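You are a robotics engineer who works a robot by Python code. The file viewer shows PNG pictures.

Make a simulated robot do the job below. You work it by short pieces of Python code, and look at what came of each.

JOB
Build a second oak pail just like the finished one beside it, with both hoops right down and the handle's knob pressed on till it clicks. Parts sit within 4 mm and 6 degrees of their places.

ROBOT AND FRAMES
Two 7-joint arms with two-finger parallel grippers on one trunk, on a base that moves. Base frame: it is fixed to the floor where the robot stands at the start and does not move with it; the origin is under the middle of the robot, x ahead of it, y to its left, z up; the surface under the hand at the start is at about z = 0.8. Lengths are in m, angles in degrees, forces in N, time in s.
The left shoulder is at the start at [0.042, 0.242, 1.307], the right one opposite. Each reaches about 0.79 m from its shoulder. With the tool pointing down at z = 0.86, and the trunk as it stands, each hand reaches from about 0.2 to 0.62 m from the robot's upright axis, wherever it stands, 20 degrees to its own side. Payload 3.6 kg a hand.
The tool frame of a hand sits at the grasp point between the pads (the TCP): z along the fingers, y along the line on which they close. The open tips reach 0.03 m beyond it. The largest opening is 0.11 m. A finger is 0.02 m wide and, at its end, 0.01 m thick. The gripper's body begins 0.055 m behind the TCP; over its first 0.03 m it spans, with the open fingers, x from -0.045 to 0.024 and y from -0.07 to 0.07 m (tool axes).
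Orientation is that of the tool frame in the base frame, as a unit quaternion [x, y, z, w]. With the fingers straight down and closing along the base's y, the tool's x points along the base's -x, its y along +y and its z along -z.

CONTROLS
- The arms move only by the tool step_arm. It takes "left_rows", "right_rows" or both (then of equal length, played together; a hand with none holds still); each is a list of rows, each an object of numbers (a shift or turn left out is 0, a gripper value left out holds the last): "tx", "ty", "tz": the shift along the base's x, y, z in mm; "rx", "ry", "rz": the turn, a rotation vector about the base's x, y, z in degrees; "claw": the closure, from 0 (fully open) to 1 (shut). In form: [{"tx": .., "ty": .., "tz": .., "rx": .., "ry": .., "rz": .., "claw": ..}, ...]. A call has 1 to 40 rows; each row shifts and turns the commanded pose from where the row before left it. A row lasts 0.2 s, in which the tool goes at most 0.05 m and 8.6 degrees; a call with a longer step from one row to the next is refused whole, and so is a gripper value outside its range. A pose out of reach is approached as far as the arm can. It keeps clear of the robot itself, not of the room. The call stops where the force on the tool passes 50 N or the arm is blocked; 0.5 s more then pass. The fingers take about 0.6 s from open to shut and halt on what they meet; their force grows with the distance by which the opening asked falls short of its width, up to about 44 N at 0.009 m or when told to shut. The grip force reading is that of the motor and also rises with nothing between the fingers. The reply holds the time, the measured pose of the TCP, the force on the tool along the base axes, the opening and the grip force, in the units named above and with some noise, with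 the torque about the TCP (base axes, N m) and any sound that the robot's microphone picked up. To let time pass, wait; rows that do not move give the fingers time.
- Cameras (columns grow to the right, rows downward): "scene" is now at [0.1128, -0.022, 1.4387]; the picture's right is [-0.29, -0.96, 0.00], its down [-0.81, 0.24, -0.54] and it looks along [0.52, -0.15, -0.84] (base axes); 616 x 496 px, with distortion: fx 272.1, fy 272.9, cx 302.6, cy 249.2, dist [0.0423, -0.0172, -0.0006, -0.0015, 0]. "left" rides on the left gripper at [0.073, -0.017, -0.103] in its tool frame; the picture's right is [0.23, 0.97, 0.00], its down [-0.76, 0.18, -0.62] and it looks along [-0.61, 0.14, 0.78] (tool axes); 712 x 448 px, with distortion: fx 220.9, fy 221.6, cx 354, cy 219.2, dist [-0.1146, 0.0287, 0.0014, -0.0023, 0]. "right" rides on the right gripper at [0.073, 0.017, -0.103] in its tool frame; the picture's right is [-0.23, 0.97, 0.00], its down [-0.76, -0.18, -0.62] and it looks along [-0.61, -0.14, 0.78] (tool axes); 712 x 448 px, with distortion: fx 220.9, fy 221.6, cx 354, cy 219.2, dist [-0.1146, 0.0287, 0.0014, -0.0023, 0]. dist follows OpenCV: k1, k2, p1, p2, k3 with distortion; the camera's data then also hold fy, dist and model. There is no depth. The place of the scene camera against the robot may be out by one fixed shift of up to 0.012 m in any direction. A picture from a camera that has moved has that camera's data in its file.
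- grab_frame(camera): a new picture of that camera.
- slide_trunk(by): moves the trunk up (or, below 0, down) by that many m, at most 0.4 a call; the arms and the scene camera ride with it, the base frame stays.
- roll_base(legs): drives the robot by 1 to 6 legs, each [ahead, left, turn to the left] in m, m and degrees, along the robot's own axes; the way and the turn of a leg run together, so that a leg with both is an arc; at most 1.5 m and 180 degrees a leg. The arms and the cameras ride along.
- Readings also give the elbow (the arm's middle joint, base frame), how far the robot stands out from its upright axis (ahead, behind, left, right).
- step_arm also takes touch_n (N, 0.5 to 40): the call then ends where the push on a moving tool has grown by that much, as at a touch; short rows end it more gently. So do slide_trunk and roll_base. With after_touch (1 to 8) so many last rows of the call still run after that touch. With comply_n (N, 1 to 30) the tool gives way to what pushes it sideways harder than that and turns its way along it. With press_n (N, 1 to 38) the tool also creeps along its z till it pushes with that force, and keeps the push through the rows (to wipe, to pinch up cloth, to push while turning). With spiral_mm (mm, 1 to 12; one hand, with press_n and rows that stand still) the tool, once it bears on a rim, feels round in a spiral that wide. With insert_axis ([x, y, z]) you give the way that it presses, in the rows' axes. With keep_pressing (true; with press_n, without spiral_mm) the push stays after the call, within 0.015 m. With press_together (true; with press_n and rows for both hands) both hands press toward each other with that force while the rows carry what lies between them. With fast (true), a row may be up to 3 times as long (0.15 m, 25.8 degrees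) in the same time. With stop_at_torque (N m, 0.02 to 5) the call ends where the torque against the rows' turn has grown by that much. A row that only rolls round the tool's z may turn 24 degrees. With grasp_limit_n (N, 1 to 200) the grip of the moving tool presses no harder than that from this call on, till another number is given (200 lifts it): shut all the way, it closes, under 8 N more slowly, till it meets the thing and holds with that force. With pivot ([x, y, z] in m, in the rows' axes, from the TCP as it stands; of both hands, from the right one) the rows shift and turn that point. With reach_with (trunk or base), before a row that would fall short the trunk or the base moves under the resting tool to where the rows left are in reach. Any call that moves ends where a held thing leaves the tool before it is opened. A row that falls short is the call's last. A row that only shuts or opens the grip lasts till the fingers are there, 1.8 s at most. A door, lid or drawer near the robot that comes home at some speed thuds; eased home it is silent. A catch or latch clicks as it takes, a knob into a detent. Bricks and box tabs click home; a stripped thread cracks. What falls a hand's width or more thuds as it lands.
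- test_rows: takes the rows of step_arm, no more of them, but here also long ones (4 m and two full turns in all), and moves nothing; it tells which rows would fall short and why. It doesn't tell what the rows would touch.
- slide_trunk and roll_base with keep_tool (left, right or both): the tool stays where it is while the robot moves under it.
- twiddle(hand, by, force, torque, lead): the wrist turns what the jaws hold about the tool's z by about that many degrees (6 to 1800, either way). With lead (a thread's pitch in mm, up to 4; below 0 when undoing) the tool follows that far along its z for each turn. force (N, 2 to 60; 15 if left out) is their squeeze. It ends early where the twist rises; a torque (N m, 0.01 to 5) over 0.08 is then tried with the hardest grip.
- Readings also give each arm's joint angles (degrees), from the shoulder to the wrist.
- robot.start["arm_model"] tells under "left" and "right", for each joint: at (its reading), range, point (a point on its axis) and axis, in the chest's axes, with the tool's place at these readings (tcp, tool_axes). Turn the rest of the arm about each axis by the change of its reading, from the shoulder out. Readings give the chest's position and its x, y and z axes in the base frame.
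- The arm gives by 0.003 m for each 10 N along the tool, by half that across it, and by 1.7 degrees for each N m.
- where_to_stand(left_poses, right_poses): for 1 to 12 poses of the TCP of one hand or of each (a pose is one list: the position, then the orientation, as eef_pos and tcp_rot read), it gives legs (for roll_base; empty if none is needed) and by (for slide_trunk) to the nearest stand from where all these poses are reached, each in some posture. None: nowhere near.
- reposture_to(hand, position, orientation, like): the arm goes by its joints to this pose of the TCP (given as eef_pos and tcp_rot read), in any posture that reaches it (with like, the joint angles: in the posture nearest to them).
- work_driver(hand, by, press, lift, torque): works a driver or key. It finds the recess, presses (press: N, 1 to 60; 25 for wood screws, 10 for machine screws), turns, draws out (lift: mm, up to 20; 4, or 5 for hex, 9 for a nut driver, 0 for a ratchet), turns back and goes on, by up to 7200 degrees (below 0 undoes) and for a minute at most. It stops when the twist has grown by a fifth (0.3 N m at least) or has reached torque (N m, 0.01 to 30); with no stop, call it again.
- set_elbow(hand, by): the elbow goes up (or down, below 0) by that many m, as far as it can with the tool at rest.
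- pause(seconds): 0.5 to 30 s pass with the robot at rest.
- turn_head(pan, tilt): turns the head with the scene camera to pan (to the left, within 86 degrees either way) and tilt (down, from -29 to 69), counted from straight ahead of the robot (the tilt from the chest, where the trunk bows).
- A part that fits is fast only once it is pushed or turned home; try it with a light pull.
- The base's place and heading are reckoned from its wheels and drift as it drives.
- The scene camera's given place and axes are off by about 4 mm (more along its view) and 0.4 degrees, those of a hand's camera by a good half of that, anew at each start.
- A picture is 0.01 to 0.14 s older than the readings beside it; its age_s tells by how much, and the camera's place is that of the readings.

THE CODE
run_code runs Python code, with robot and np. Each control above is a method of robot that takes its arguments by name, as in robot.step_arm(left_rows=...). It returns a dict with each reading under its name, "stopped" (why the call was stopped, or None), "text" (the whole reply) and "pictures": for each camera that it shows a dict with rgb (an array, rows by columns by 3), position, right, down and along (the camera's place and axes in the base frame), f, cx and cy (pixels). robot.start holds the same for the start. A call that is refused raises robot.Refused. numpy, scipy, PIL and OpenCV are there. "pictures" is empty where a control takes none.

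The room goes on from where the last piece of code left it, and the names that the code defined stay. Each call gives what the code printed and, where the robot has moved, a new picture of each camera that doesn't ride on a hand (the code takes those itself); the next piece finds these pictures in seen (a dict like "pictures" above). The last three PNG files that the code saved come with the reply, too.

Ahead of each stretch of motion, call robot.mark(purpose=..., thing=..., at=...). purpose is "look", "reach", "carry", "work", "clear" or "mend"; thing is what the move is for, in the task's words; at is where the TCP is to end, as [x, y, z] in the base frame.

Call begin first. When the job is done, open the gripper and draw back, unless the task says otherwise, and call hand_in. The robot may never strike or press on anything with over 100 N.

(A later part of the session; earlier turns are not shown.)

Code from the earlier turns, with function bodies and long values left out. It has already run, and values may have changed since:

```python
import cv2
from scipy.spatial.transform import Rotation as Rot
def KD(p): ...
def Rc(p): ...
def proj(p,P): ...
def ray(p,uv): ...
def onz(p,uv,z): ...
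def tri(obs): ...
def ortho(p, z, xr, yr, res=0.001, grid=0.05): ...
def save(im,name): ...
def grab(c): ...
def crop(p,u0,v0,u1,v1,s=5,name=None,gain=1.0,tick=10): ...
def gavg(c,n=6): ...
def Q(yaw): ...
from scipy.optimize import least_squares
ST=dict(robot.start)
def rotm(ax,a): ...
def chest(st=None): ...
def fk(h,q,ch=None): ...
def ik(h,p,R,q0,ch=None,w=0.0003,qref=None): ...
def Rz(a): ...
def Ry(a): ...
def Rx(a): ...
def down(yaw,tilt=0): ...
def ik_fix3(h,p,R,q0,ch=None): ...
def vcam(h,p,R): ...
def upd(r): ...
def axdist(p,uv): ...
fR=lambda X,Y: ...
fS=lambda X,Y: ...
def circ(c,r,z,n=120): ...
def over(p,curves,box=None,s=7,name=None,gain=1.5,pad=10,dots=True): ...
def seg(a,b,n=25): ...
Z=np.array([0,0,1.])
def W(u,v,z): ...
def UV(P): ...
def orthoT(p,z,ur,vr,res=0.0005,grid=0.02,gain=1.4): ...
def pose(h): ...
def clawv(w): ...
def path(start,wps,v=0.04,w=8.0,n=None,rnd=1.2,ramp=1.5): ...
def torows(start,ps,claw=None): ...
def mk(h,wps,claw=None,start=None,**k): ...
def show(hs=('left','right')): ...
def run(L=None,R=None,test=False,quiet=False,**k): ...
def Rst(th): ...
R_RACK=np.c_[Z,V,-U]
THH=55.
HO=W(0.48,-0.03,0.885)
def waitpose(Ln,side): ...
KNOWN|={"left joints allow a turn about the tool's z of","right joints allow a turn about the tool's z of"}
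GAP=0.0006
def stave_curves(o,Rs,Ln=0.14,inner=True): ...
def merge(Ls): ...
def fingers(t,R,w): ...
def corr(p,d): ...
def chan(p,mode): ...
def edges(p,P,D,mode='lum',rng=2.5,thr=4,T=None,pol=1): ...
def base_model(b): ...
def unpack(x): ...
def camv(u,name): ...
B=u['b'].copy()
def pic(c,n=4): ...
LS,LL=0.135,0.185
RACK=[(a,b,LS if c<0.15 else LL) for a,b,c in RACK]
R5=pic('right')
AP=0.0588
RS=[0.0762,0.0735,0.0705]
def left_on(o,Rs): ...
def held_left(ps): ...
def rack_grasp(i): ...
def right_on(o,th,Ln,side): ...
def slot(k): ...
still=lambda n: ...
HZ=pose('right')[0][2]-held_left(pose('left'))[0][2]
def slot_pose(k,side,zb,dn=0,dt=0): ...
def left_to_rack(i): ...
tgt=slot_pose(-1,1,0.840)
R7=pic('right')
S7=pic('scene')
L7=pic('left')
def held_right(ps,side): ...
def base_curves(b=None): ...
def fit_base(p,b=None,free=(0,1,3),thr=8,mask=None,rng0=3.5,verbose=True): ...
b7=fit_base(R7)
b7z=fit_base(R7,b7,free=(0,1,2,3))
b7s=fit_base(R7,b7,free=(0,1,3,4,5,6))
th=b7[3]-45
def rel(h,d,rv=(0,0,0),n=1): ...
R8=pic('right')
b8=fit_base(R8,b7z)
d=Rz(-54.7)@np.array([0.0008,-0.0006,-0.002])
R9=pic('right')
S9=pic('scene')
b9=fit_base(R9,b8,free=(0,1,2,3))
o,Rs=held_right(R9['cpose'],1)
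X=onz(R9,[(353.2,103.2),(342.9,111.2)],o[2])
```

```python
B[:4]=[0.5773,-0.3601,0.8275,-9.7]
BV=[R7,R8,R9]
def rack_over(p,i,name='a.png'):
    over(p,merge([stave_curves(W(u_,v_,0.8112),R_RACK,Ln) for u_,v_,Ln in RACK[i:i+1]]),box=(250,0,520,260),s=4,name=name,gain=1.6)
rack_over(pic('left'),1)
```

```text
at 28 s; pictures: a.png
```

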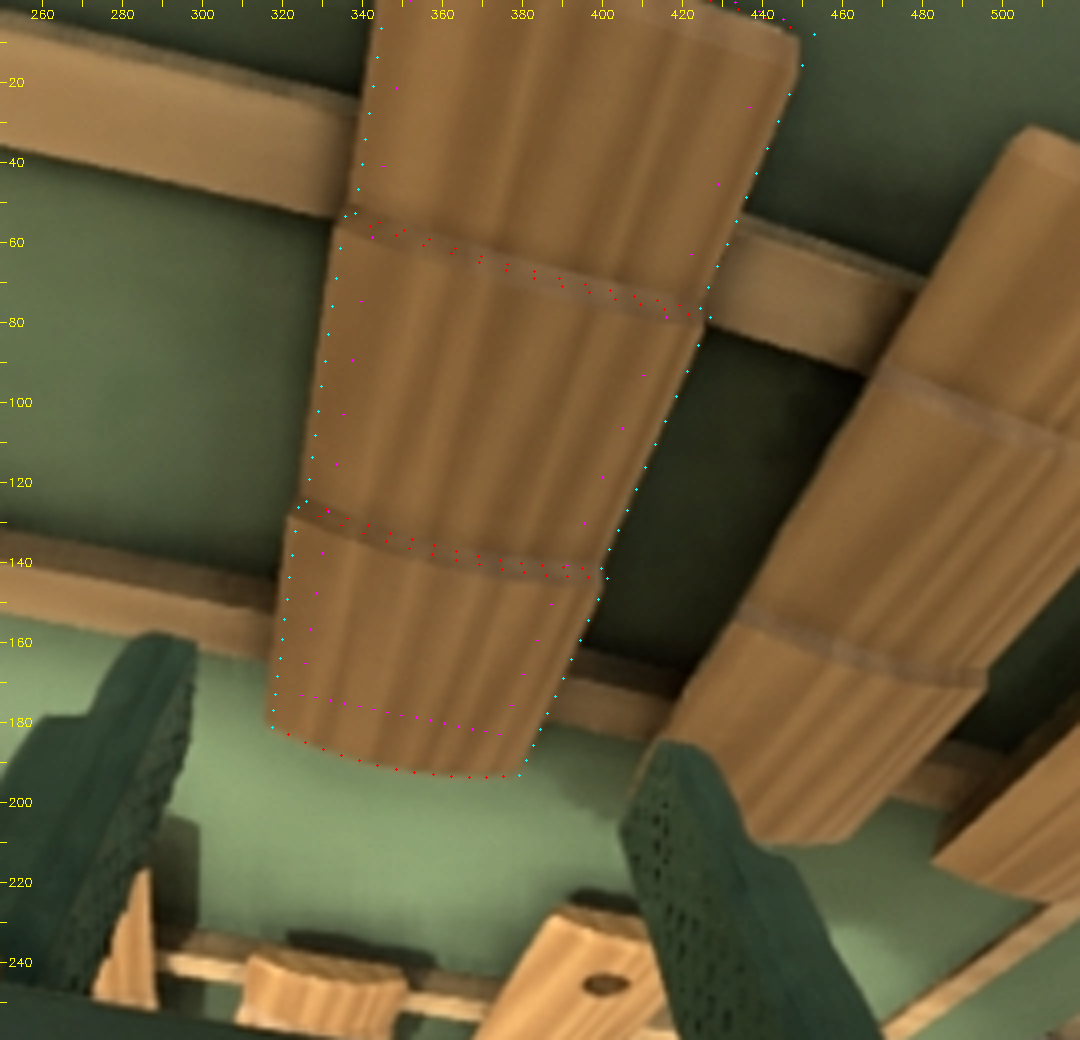

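```python
def waitpose(Ln,side):
    h=right_on(HO,THH,Ln,side); return (h[0]+0.052*Z,h[1])
def release_and_pick(i,side,via=None,lift=0.05):
    g=rack_grasp(i); Ln=RACK[i][2]; t,R=pose('right')
    robot.mark(purpose='reach',thing='stave',at=g[0].tolist())
    r=run(L=mk('left',[g],v=0.02)+still(1)+[dict(claw=1)],R=[dict(claw=clawv(0.04))]+still(1)+mk('right',[(t+lift*Z,R)],v=0.02))
    assert not r['stopped'] and abs(ST['left_grip_width']-0.0565)<0.002
    pr=pic('right'); lh=left_on(HO,Rst(THH))
    robot.mark(purpose='carry',thing='stave',at=lh[0].tolist())
    Lr=mk('left',[(g[0]+0.045*Z,g[1],0.02),lh]); wp=(via or [])+[waitpose(Ln,side)]
    Rr=mk('right',wp); 
    if len(Rr)<len(Lr): Rr=mk('right',wp,n=len(Lr))
    r=run(L=Lr,R=Rr); assert not r['stopped']
    return pr
pr=release_and_pick(1,1)
o,Rs=held_left(pose('left')); print(o-HO,Rot.from_matrix(Rs).as_euler('xyz',degrees=True))
crop(pr,200,30,420,250,4,'a.png',1.6)
over(pic('right'),stave_curves(o,Rs,LS),s=6,name='b.png',gain=1.5,pad=45)
def placed(k,Ln): o,th=slot(k); return stave_curves(o+0.8145*Z,Rz(th),Ln)
over(pic('scene'),placed(-1,LS)+base_curves(),s=8,name='c.png')
```

```text
t 30.2 rows 6
left pos [0.4724 0.062  0.8402] uv [0.4257 0.2139] F [0.1, 0.9, -0.5] T [0.02, -0.01, 0.01] w 0.0571 43.9 q [45, 52, -98, 121, 44, -80, 109]
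right pos [ 0.6133 -0.4121  1.0063] uv [ 0.7147 -0.1875] F [0.3, -0.8, 0.1] T [0.02, -0.05, 0.0] w 0.0398 0.1 q [75, 23, -76, 62, -142, 106, -51]
t 34.3 rows 18
left pos [ 0.4611 -0.1645  0.9342] uv [ 0.4896 -0.0037] F [-0.3, 0.0, -0.7] T [0.06, 0.01, -0.01] w 0.0571 43.5 q [40, 30, -71, 83, 146, -61, 98]
right pos [ 0.4485 -0.1833  1.075 ] uv [ 0.4838 -0.0256] F [0.9, -0.3, 0.4] T [0.01, 0.0, -0.05] w 0.0398 0.1 q [86, 19, -91, 115, -133, 110, -103]
[ 0.0012 -0.0011  0.0009] [ 0.4867  0.2698 55.0228]
at 34 s; pictures: scene, a.png, b.png, c.png
```

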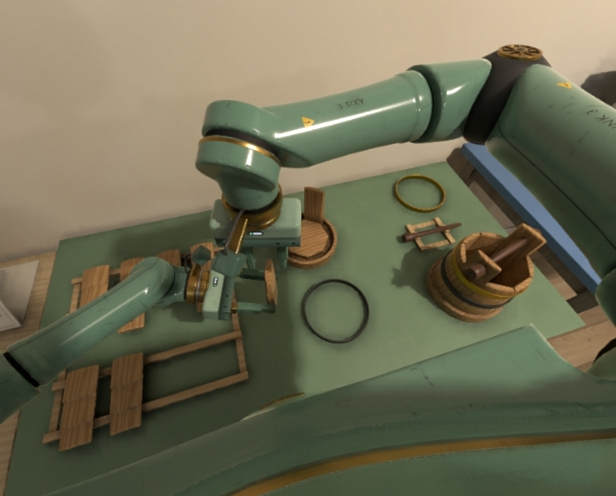

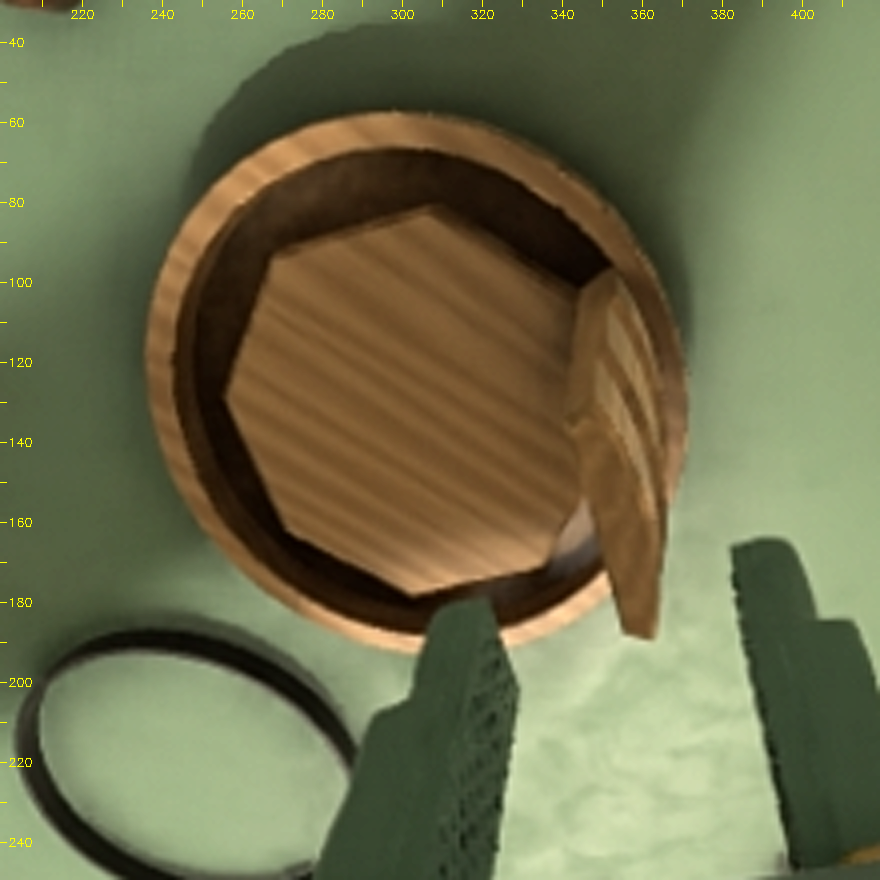

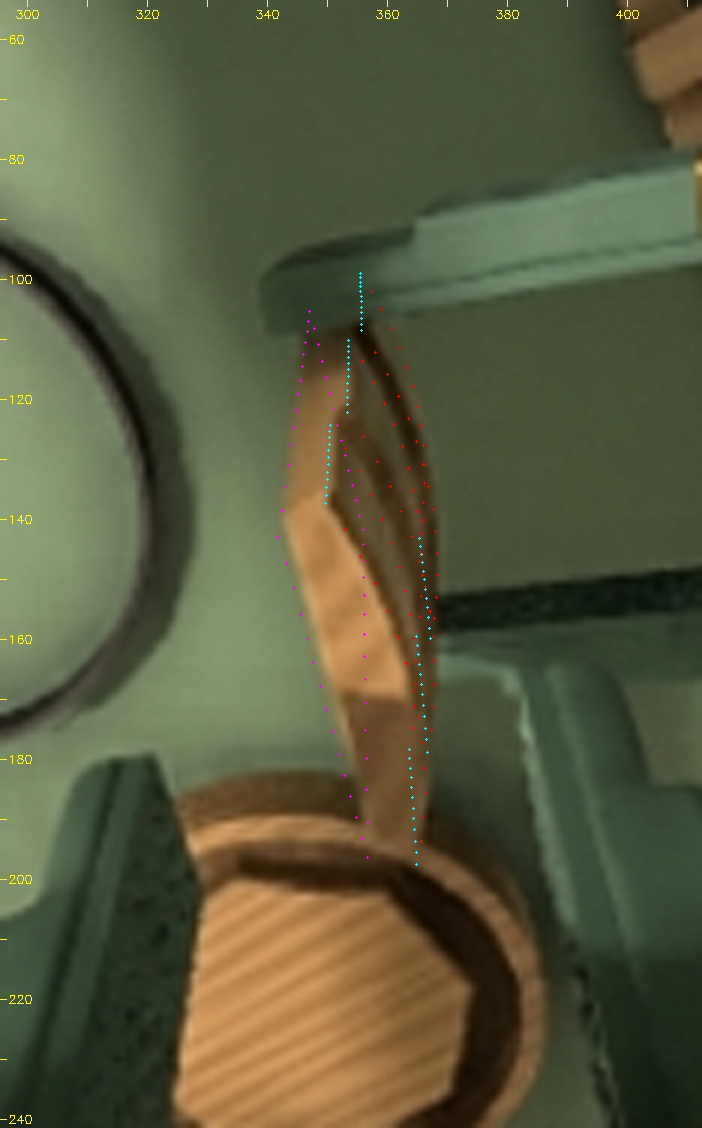

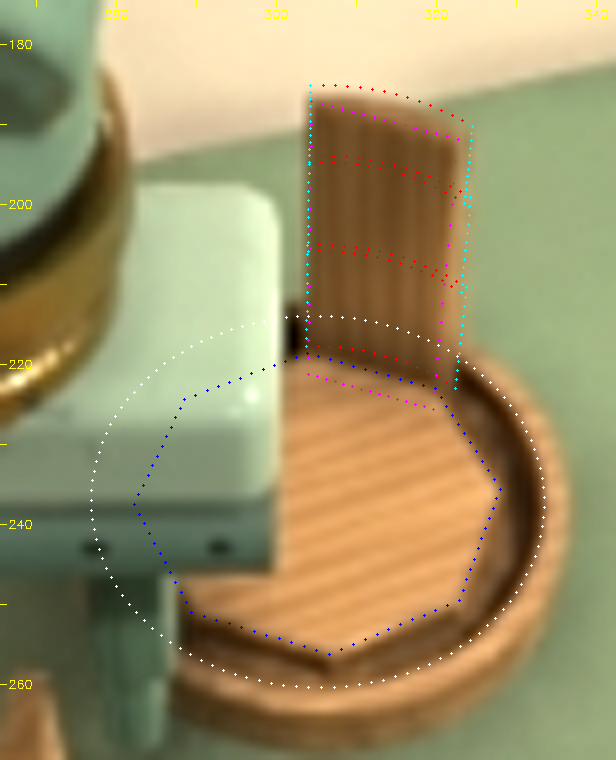

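```python
def take(Ln,side):
    global HZ
    o,Rs=held_left(pose('left')); h=(o+Rs@np.array([0.0056,0,Ln+0.005]),Rs@down(-90*side))
    robot.mark(purpose='reach',thing='stave',at=h[0].tolist())
    r=run(R=mk('right',[h],v=0.02)+still(1)+[dict(claw=1)])
    assert not r['stopped'] and abs(ST['right_grip_width']-0.011)<0.0015
    HZ=pose('right')[0][2]-held_left(pose('left'))[0][2]; print('HZ',HZ)
def foot_model(o,Rs,side):
    al=np.radians(22.5); P=[];D=[];T=[]
    e=np.array([np.cos(al),side*np.sin(al),0]); m=np.array([np.sin(al),-side*np.cos(al),0])
    for r_ in np.linspace(0.0665,0.0745,7): P.append(r_*e+GAP*m-[AP,0,0]);D.append(m);T.append(e)
    for a in np.radians(np.linspace(20.5,4,12)):
        n=np.array([np.cos(a),side*np.sin(a),0]); P.append(RS[0]*n-[AP,0,0]);D.append(-n);T.append(np.array([-n[1],n[0],0]))
    return o+np.array(P)@Rs.T,np.array(D)@Rs.T,np.array(T)@Rs.T
def measure(k,side,Ln,others=(),d0=None):
    p=pic('right'); s=pic('scene'); o,Rs=held_right(p['cpose'],side)
    # mask: pixels hidden by staves
    M=np.zeros(p['rgb'].shape[:2],np.uint8)
    for cs in [stave_curves(o,Rs,Ln)]+[placed(*x) for x in others]:
        X=np.vstack(cs); X=X[X[:,2]>0.82]; cv2.fillConvexPoly(M,cv2.convexHull(proj(p,X).astype(np.int32)),1)
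    M=cv2.dilate(M,np.ones((5,5),np.uint8)); mask=lambda q:M[q[:,1].astype(int),q[:,0].astype(int)]==0
    b=B.copy(); b[2]=0.8285; b=fit_base(p,b,mask=mask)
    d=np.array([0,0.0015*side,0.]) if d0 is None else np.array(d0,float)
    for rng in (3,1.5):
        P,D,T=foot_model(o+Rs@d,Rs,side); i,q,n=edges(p,P,D,'r',rng=rng,thr=8,T=T)
        f=lambda x:np.r_[((proj(p,P[i]+Rs@np.r_[x,0]/1000)-q)*n).sum(1),x*0.02]
        d[:2]+=least_squares(f,np.zeros(2),loss='cauchy',f_scale=0.5).x/1000
    oo=o+Rs@d; th=-9.9+45*k; e=(oo-np.r_[b[:2],0])@Rz(th)-np.array([0.0592,0,0])
    tilt=Rot.from_matrix(Rs@Rz(B[3]+45*k).T).as_rotvec()*57.3; t2=Rot.from_matrix(held_right(pose('right'),side)[1]@Rz(B[3]+45*k).T).as_rotvec()*57.3
    print('inhand',d*1000,len(i),'foot err n,t (mm), z',e*1000,'tilt',tilt,t2)
    over(p,stave_curves(oo,Rs,Ln)+base_curves(b),box=(290,70,400,190),s=9,name='a.png',gain=2.0)
    over(s,stave_curves(o,Rs,Ln)+base_curves(),s=8,name='b.png',gain=1.5,pad=12)
    BV.append(p)
    return e,(tilt+t2)/2,p,s
def carry(k,side,nxt,vias,hover):
    robot.mark(purpose='carry',thing='stave',at=slot_pose(k,side,0.8145)[0].tolist())
    wp=list(vias)+[slot_pose(k,side,*hover)+(0.015,)]
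    r=run(L=left_to_rack(nxt) if isinstance(nxt,int) else nxt,R=still(3)+mk('right',wp)); assert not r['stopped']
take(LS,1)
carry(0,1,2,[slot_pose(0,1,0.858,0,0.028)],(0.838,0,0.004))
e,tl,p,s=measure(0,1,LS,[(-1,LS)])
```

```text
STOP: None {'left_mean force': [0.19, -0.31, -0.64], 'right_mean force': [-0.05, 0.62, 0.27]}
t 36.1 rows 6
right pos [ 0.449  -0.1814  1.0277] uv [ 0.4837 -0.0236] F [-2.1, -0.4, 0.0] T [0.05, 0.0, 0.0] w 0.0108 44.2 q [82, 19, -95, 112, -136, 105, -102]
HZ 0.14189540609696738
t 40.8 rows 19
left pos [0.502  0.1392 0.8875] uv [0.4283 0.2965] F [-0.3, -0.9, -0.3] T [0.01, -0.02, -0.04] w 0.0739 0.0 q [40, 71, -86, 128, 49, -72, 93]
right pos [ 0.6414 -0.3669  0.9791] uv [ 0.7264 -0.1356] F [-0.4, 0.2, 0.1] T [-0.01, -0.01, -0.01] w 0.0108 44.2 q [76, 13, -83, 49, -134, 98, -92]
base fit [ 0.5792 -0.359   0.8285 -9.9245  0.0581  0.0773  0.0032] 62 0.18
inhand [ 0.2486 -0.1728  0.    ] 19 foot err n,t (mm), z [ -0.8928   2.9369 837.2493] tilt [ 0.0721  0.0505 -0.1834] [ 0.      0.     -0.1166]
at 41 s; pictures: scene, a.png, b.png
```

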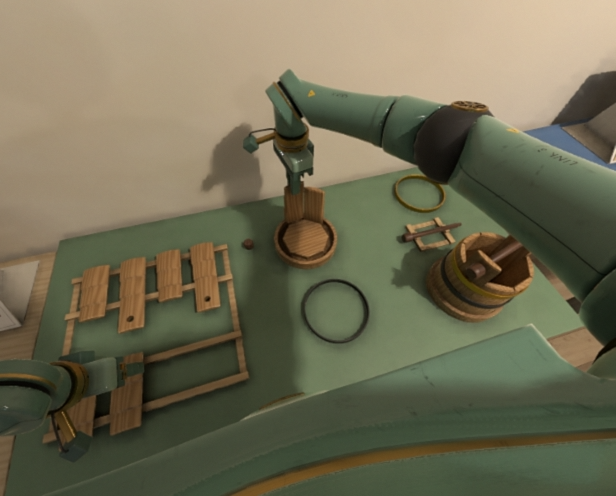

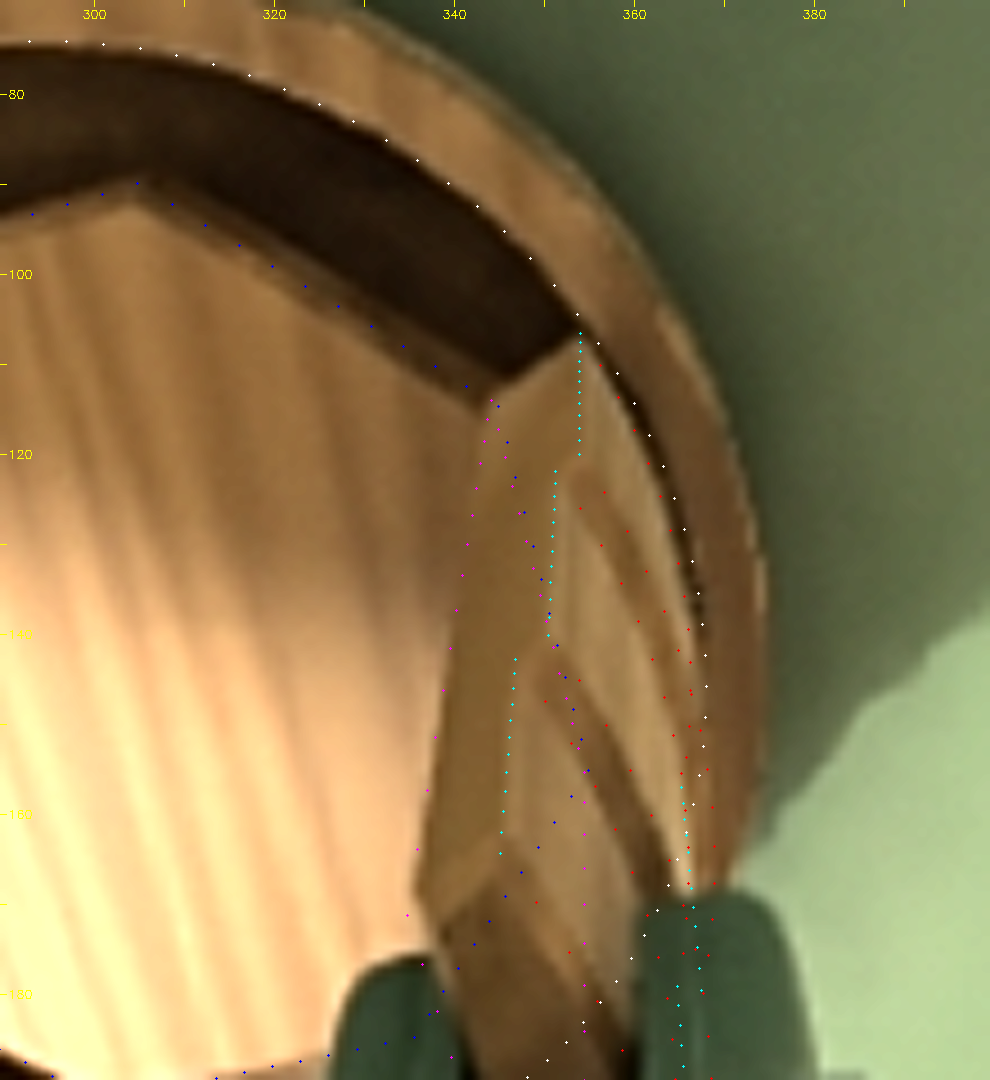

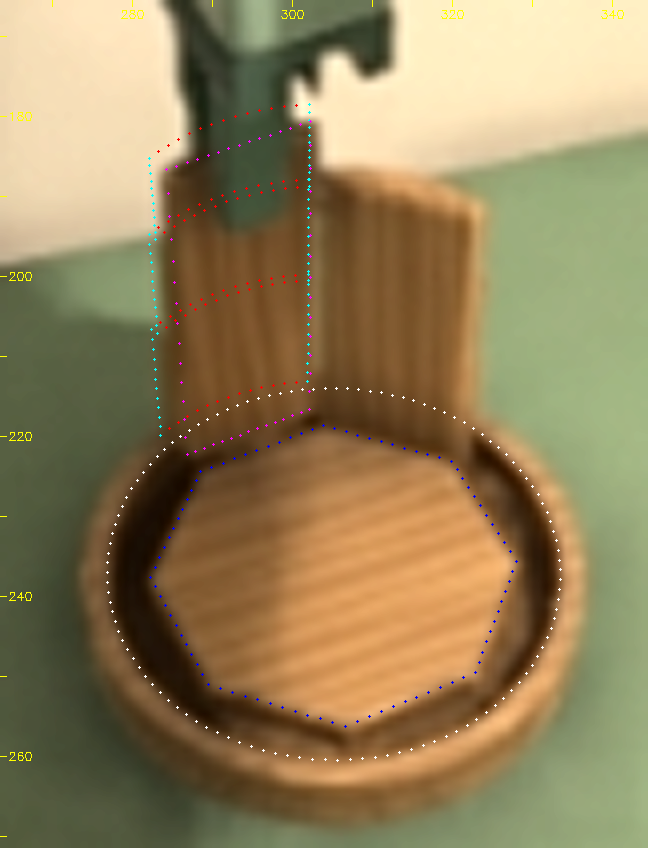

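```python
KNOWN|={'left_mean force','right_mean force'}
def insert(k,side,e,tl,tt=0.0,tn=0.0):
    th=B[3]+45*k; rv=-np.array(tl)*(np.linalg.norm(tl[:2])>0.3)*0.7; rv[2]=0
    d=Rz(th)@np.array([tn-e[0],tt-e[1],0])-np.cross(np.radians(rv),[0,0,-HZ]); d[2]=min(0,0.8345-e[2])
    robot.mark(purpose='carry',thing='stave',at=slot_pose(k,side,0.8145)[0].tolist())
    r=run(R=rel('right',d,rv,2)+rel('right',(0,0,-0.028),n=7),touch_n=4)
    print('foot z',pose('right')[0][2]-HZ)
    p=pic('right');s=pic('scene'); BV.append(p)
    crop(p,290,70,400,190,9,'a.png',2.0); over(s,base_curves(),box=(255,150,355,280),s=8,name='b.png')
    return p,s
p,s=insert(0,1,e,tl,tt=0.0006)
rack_over(pic('left'),2,'c.png')
```

```text
STOP: stopped in row 9 (right hand): the force on the tool changed by as much as was asked; the commanded pose now lies on the row's line, as far along as the tool got {'stopped in row 9 (right hand)': "the force on the tool changed by as much as was asked; the commanded pose now lies on the row's line, as far along as the tool got"}
t 43.2 rows 9
right pos [ 0.6428 -0.3697  0.9564] uv [ 0.7286 -0.1377] F [0.1, -0.1, 1.5] T [-0.09, 0.02, -0.02] w 0.0108 43.6 q [75, 11, -83, 45, -134, 94, -93]
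foot z 0.8145045939030326
at 43 s; pictures: scene, a.png, b.png, c.png
```

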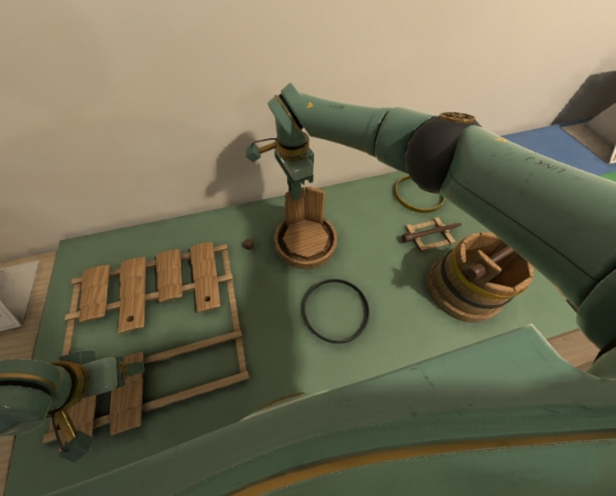

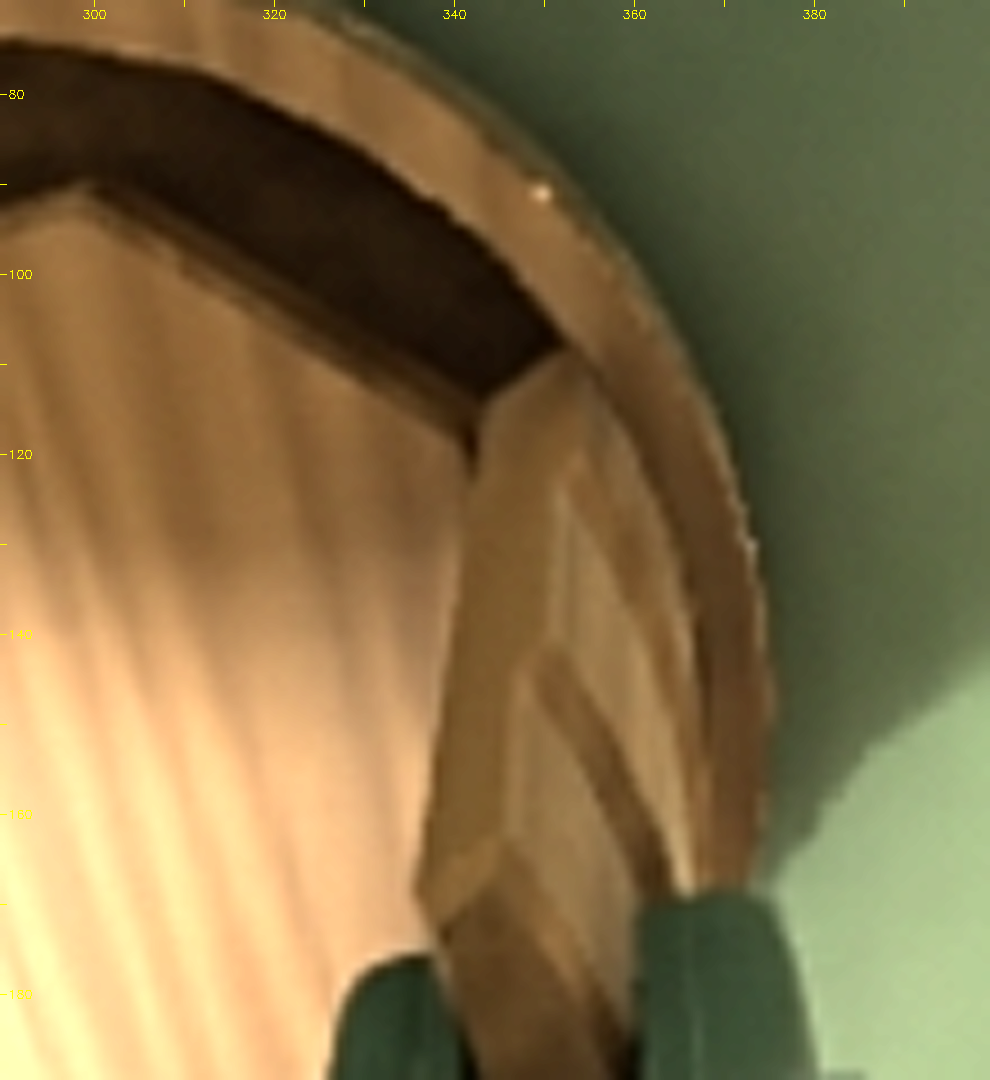

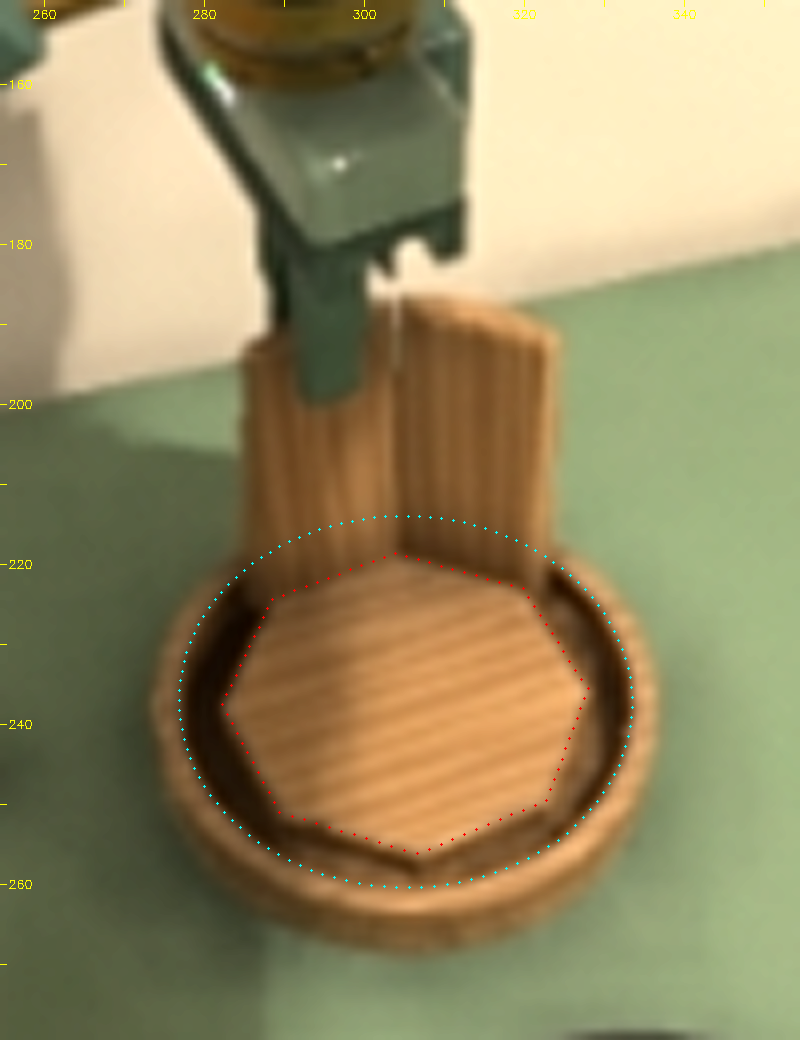

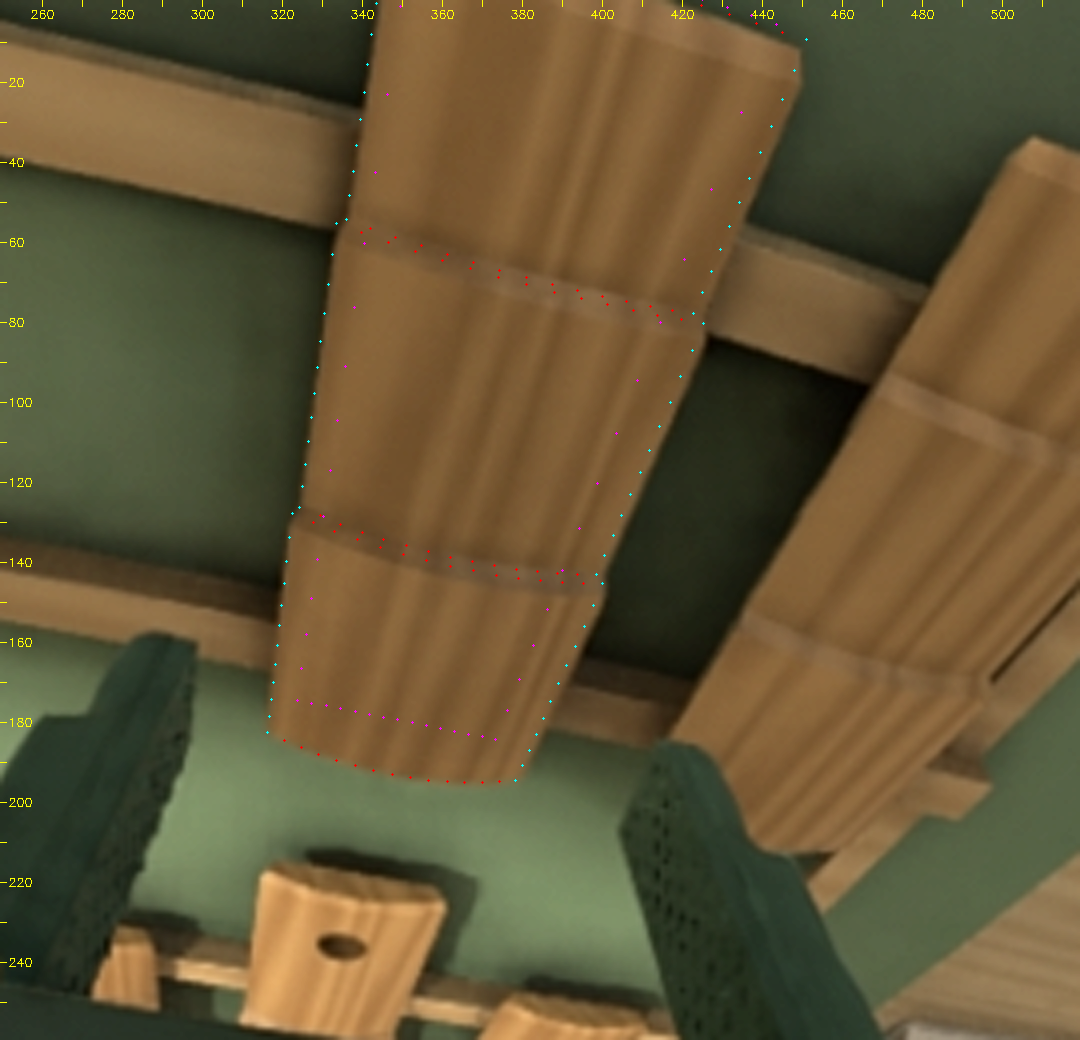

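```python
pr=release_and_pick(2,1); crop(pr,200,30,420,250,4,'c.png',1.6)
take(LS,1)
carry(1,1,4,[slot_pose(1,1,0.858,0,0.028)],(0.838,0,0.004))
e,tl,p,s=measure(1,1,LS,[(-1,LS),(0,LS)])
```

```text
t 44.9 rows 6
left pos [0.5004 0.1401 0.8376] uv [0.4265 0.2969] F [0.7, -0.5, 1.1] T [0.02, 0.05, 0.01] w 0.0567 44.1 q [35, 66, -87, 120, 42, -67, 92]
right pos [ 0.6409 -0.3703  1.0035] uv [ 0.727  -0.1389] F [0.2, 0.1, -0.5] T [-0.01, 0.05, 0.01] w 0.0398 0.0 q [79, 15, -84, 52, -133, 100, -92]
t 49.1 rows 18
left pos [ 0.4589 -0.1642  0.9365] uv [ 0.4874 -0.0041] F [0.7, 0.0, -1.3] T [-0.01, -0.02, 0.01] w 0.0567 43.9 q [38, 30, -69, 84, 143, -62, 100]
right pos [ 0.449  -0.1814  1.0789] uv [ 0.4837 -0.0236] F [0.4, 1.0, 0.3] T [0.02, 0.01, 0.0] w 0.0398 0.0 q [87, 19, -91, 115, -131, 109, -102]
t 51.1 rows 7
right pos [ 0.4433 -0.1829  1.0281] uv [ 0.4788 -0.0269] F [1.2, 2.1, 0.0] T [0.38, -0.2, 0.06] w 0.0109 44.2 q [82, 19, -95, 114, -136, 104, -101]
HZ 0.14126112885513264
t 55.5 rows 19
left pos [ 0.68   -0.1024  0.8905] uv [0.6759 0.1269] F [-1.0, -1.0, -0.1] T [-0.01, -0.01, -0.01] w 0.0737 0.0 q [65, 22, -88, 74, 75, -78, 80]
right pos [ 0.6284 -0.3187  0.9786] uv [ 0.6983 -0.0943] F [-0.2, -0.8, -0.7] T [0.03, 0.02, -0.05] w 0.0111 43.8 q [80, 12, -93, 58, -127, 94, -126]
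base fit [ 0.5791 -0.3579  0.8285 -9.9973  0.0581  0.0773  0.0032] 56 0.15
inhand [ 0.2688 -1.9777  0.    ] 19 foot err n,t (mm), z [ -1.4215   1.3435 837.1466] tilt [-0.4229  0.3418  0.0643] [-0.5583  0.4178  0.0319]
at 56 s; pictures: scene, c.png, a.png, b.png
```

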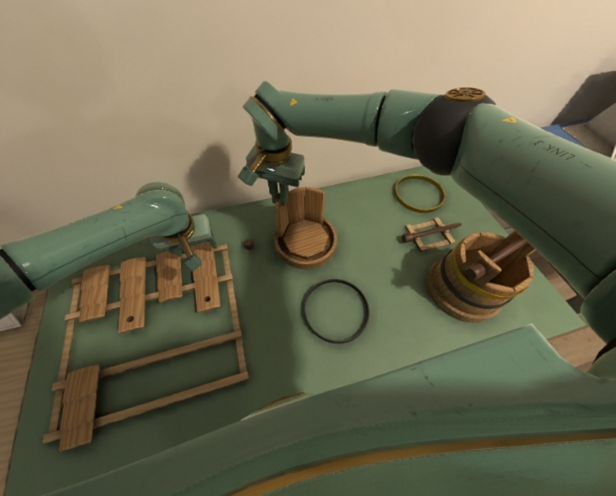

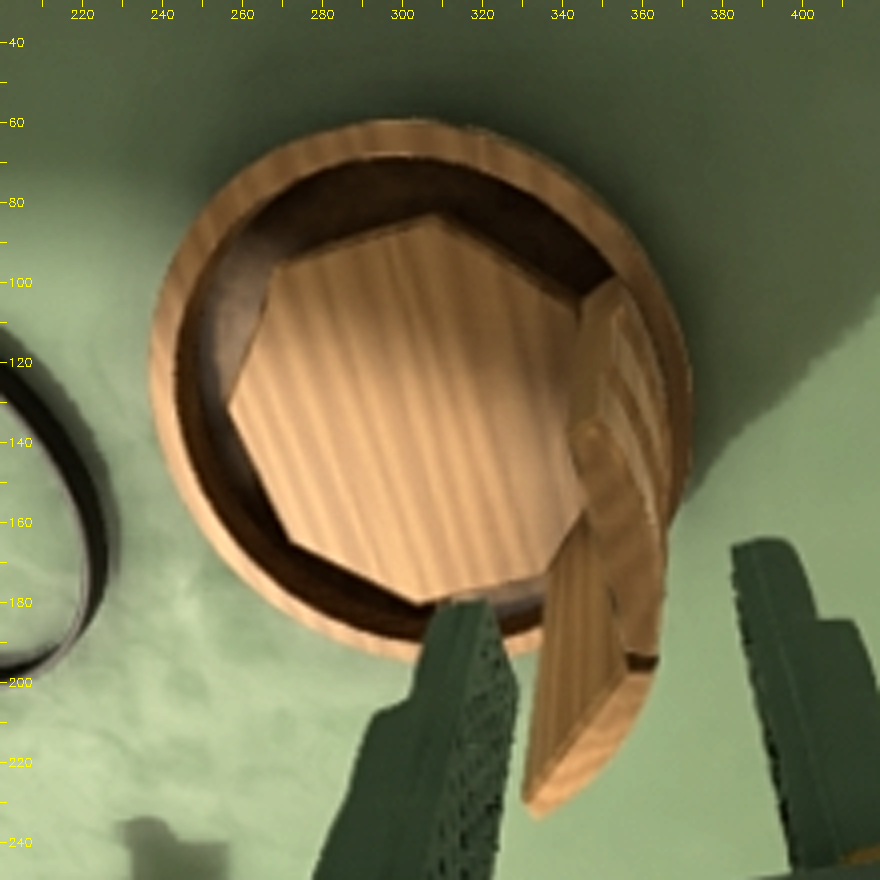

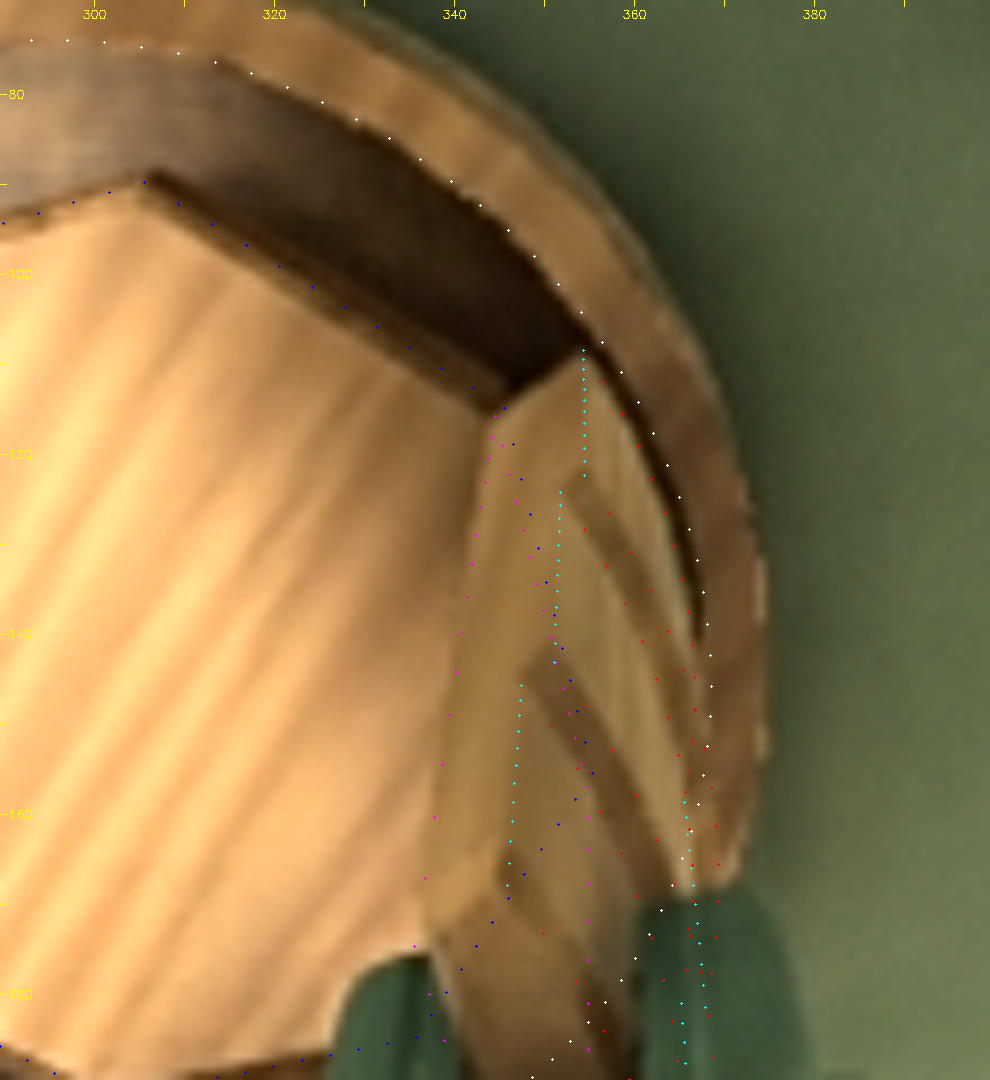

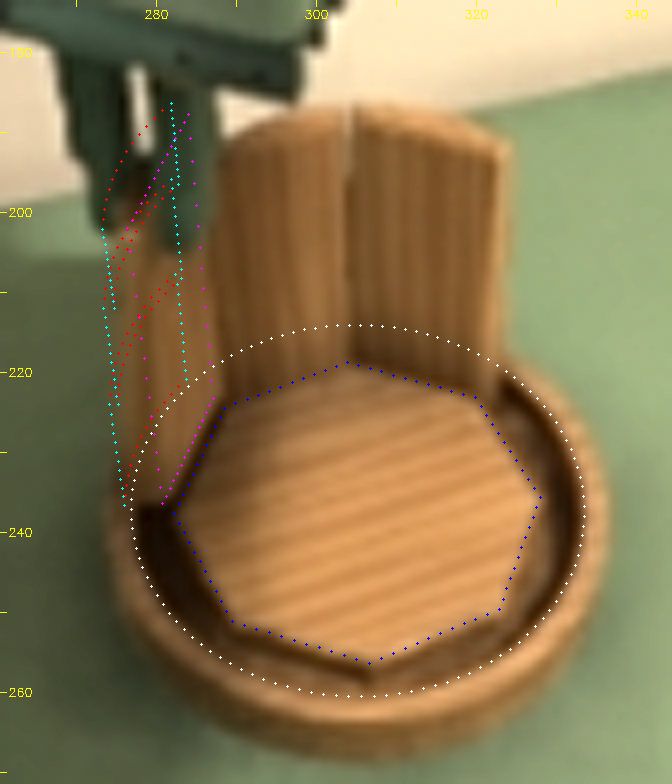

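```python
p,s=insert(1,1,e,tl,tt=0.0006)
rack_over(pic('left'),4,'c.png')
```

```text
STOP: stopped in row 9 (right hand): the force on the tool changed by as much as was asked; the commanded pose now lies on the row's line, as far along as the tool got {'stopped in row 9 (right hand)': "the force on the tool changed by as much as was asked; the commanded pose now lies on the row's line, as far along as the tool got"}
t 57.8 rows 9
right pos [ 0.6307 -0.3222  0.9548] uv [ 0.7016 -0.0969] F [0.0, 0.1, -0.7] T [0.01, 0.01, -0.01] w 0.0111 43.9 q [78, 11, -93, 54, -126, 91, -126]
foot z 0.8135388711448673
at 58 s; pictures: scene, a.png, b.png, c.png
```

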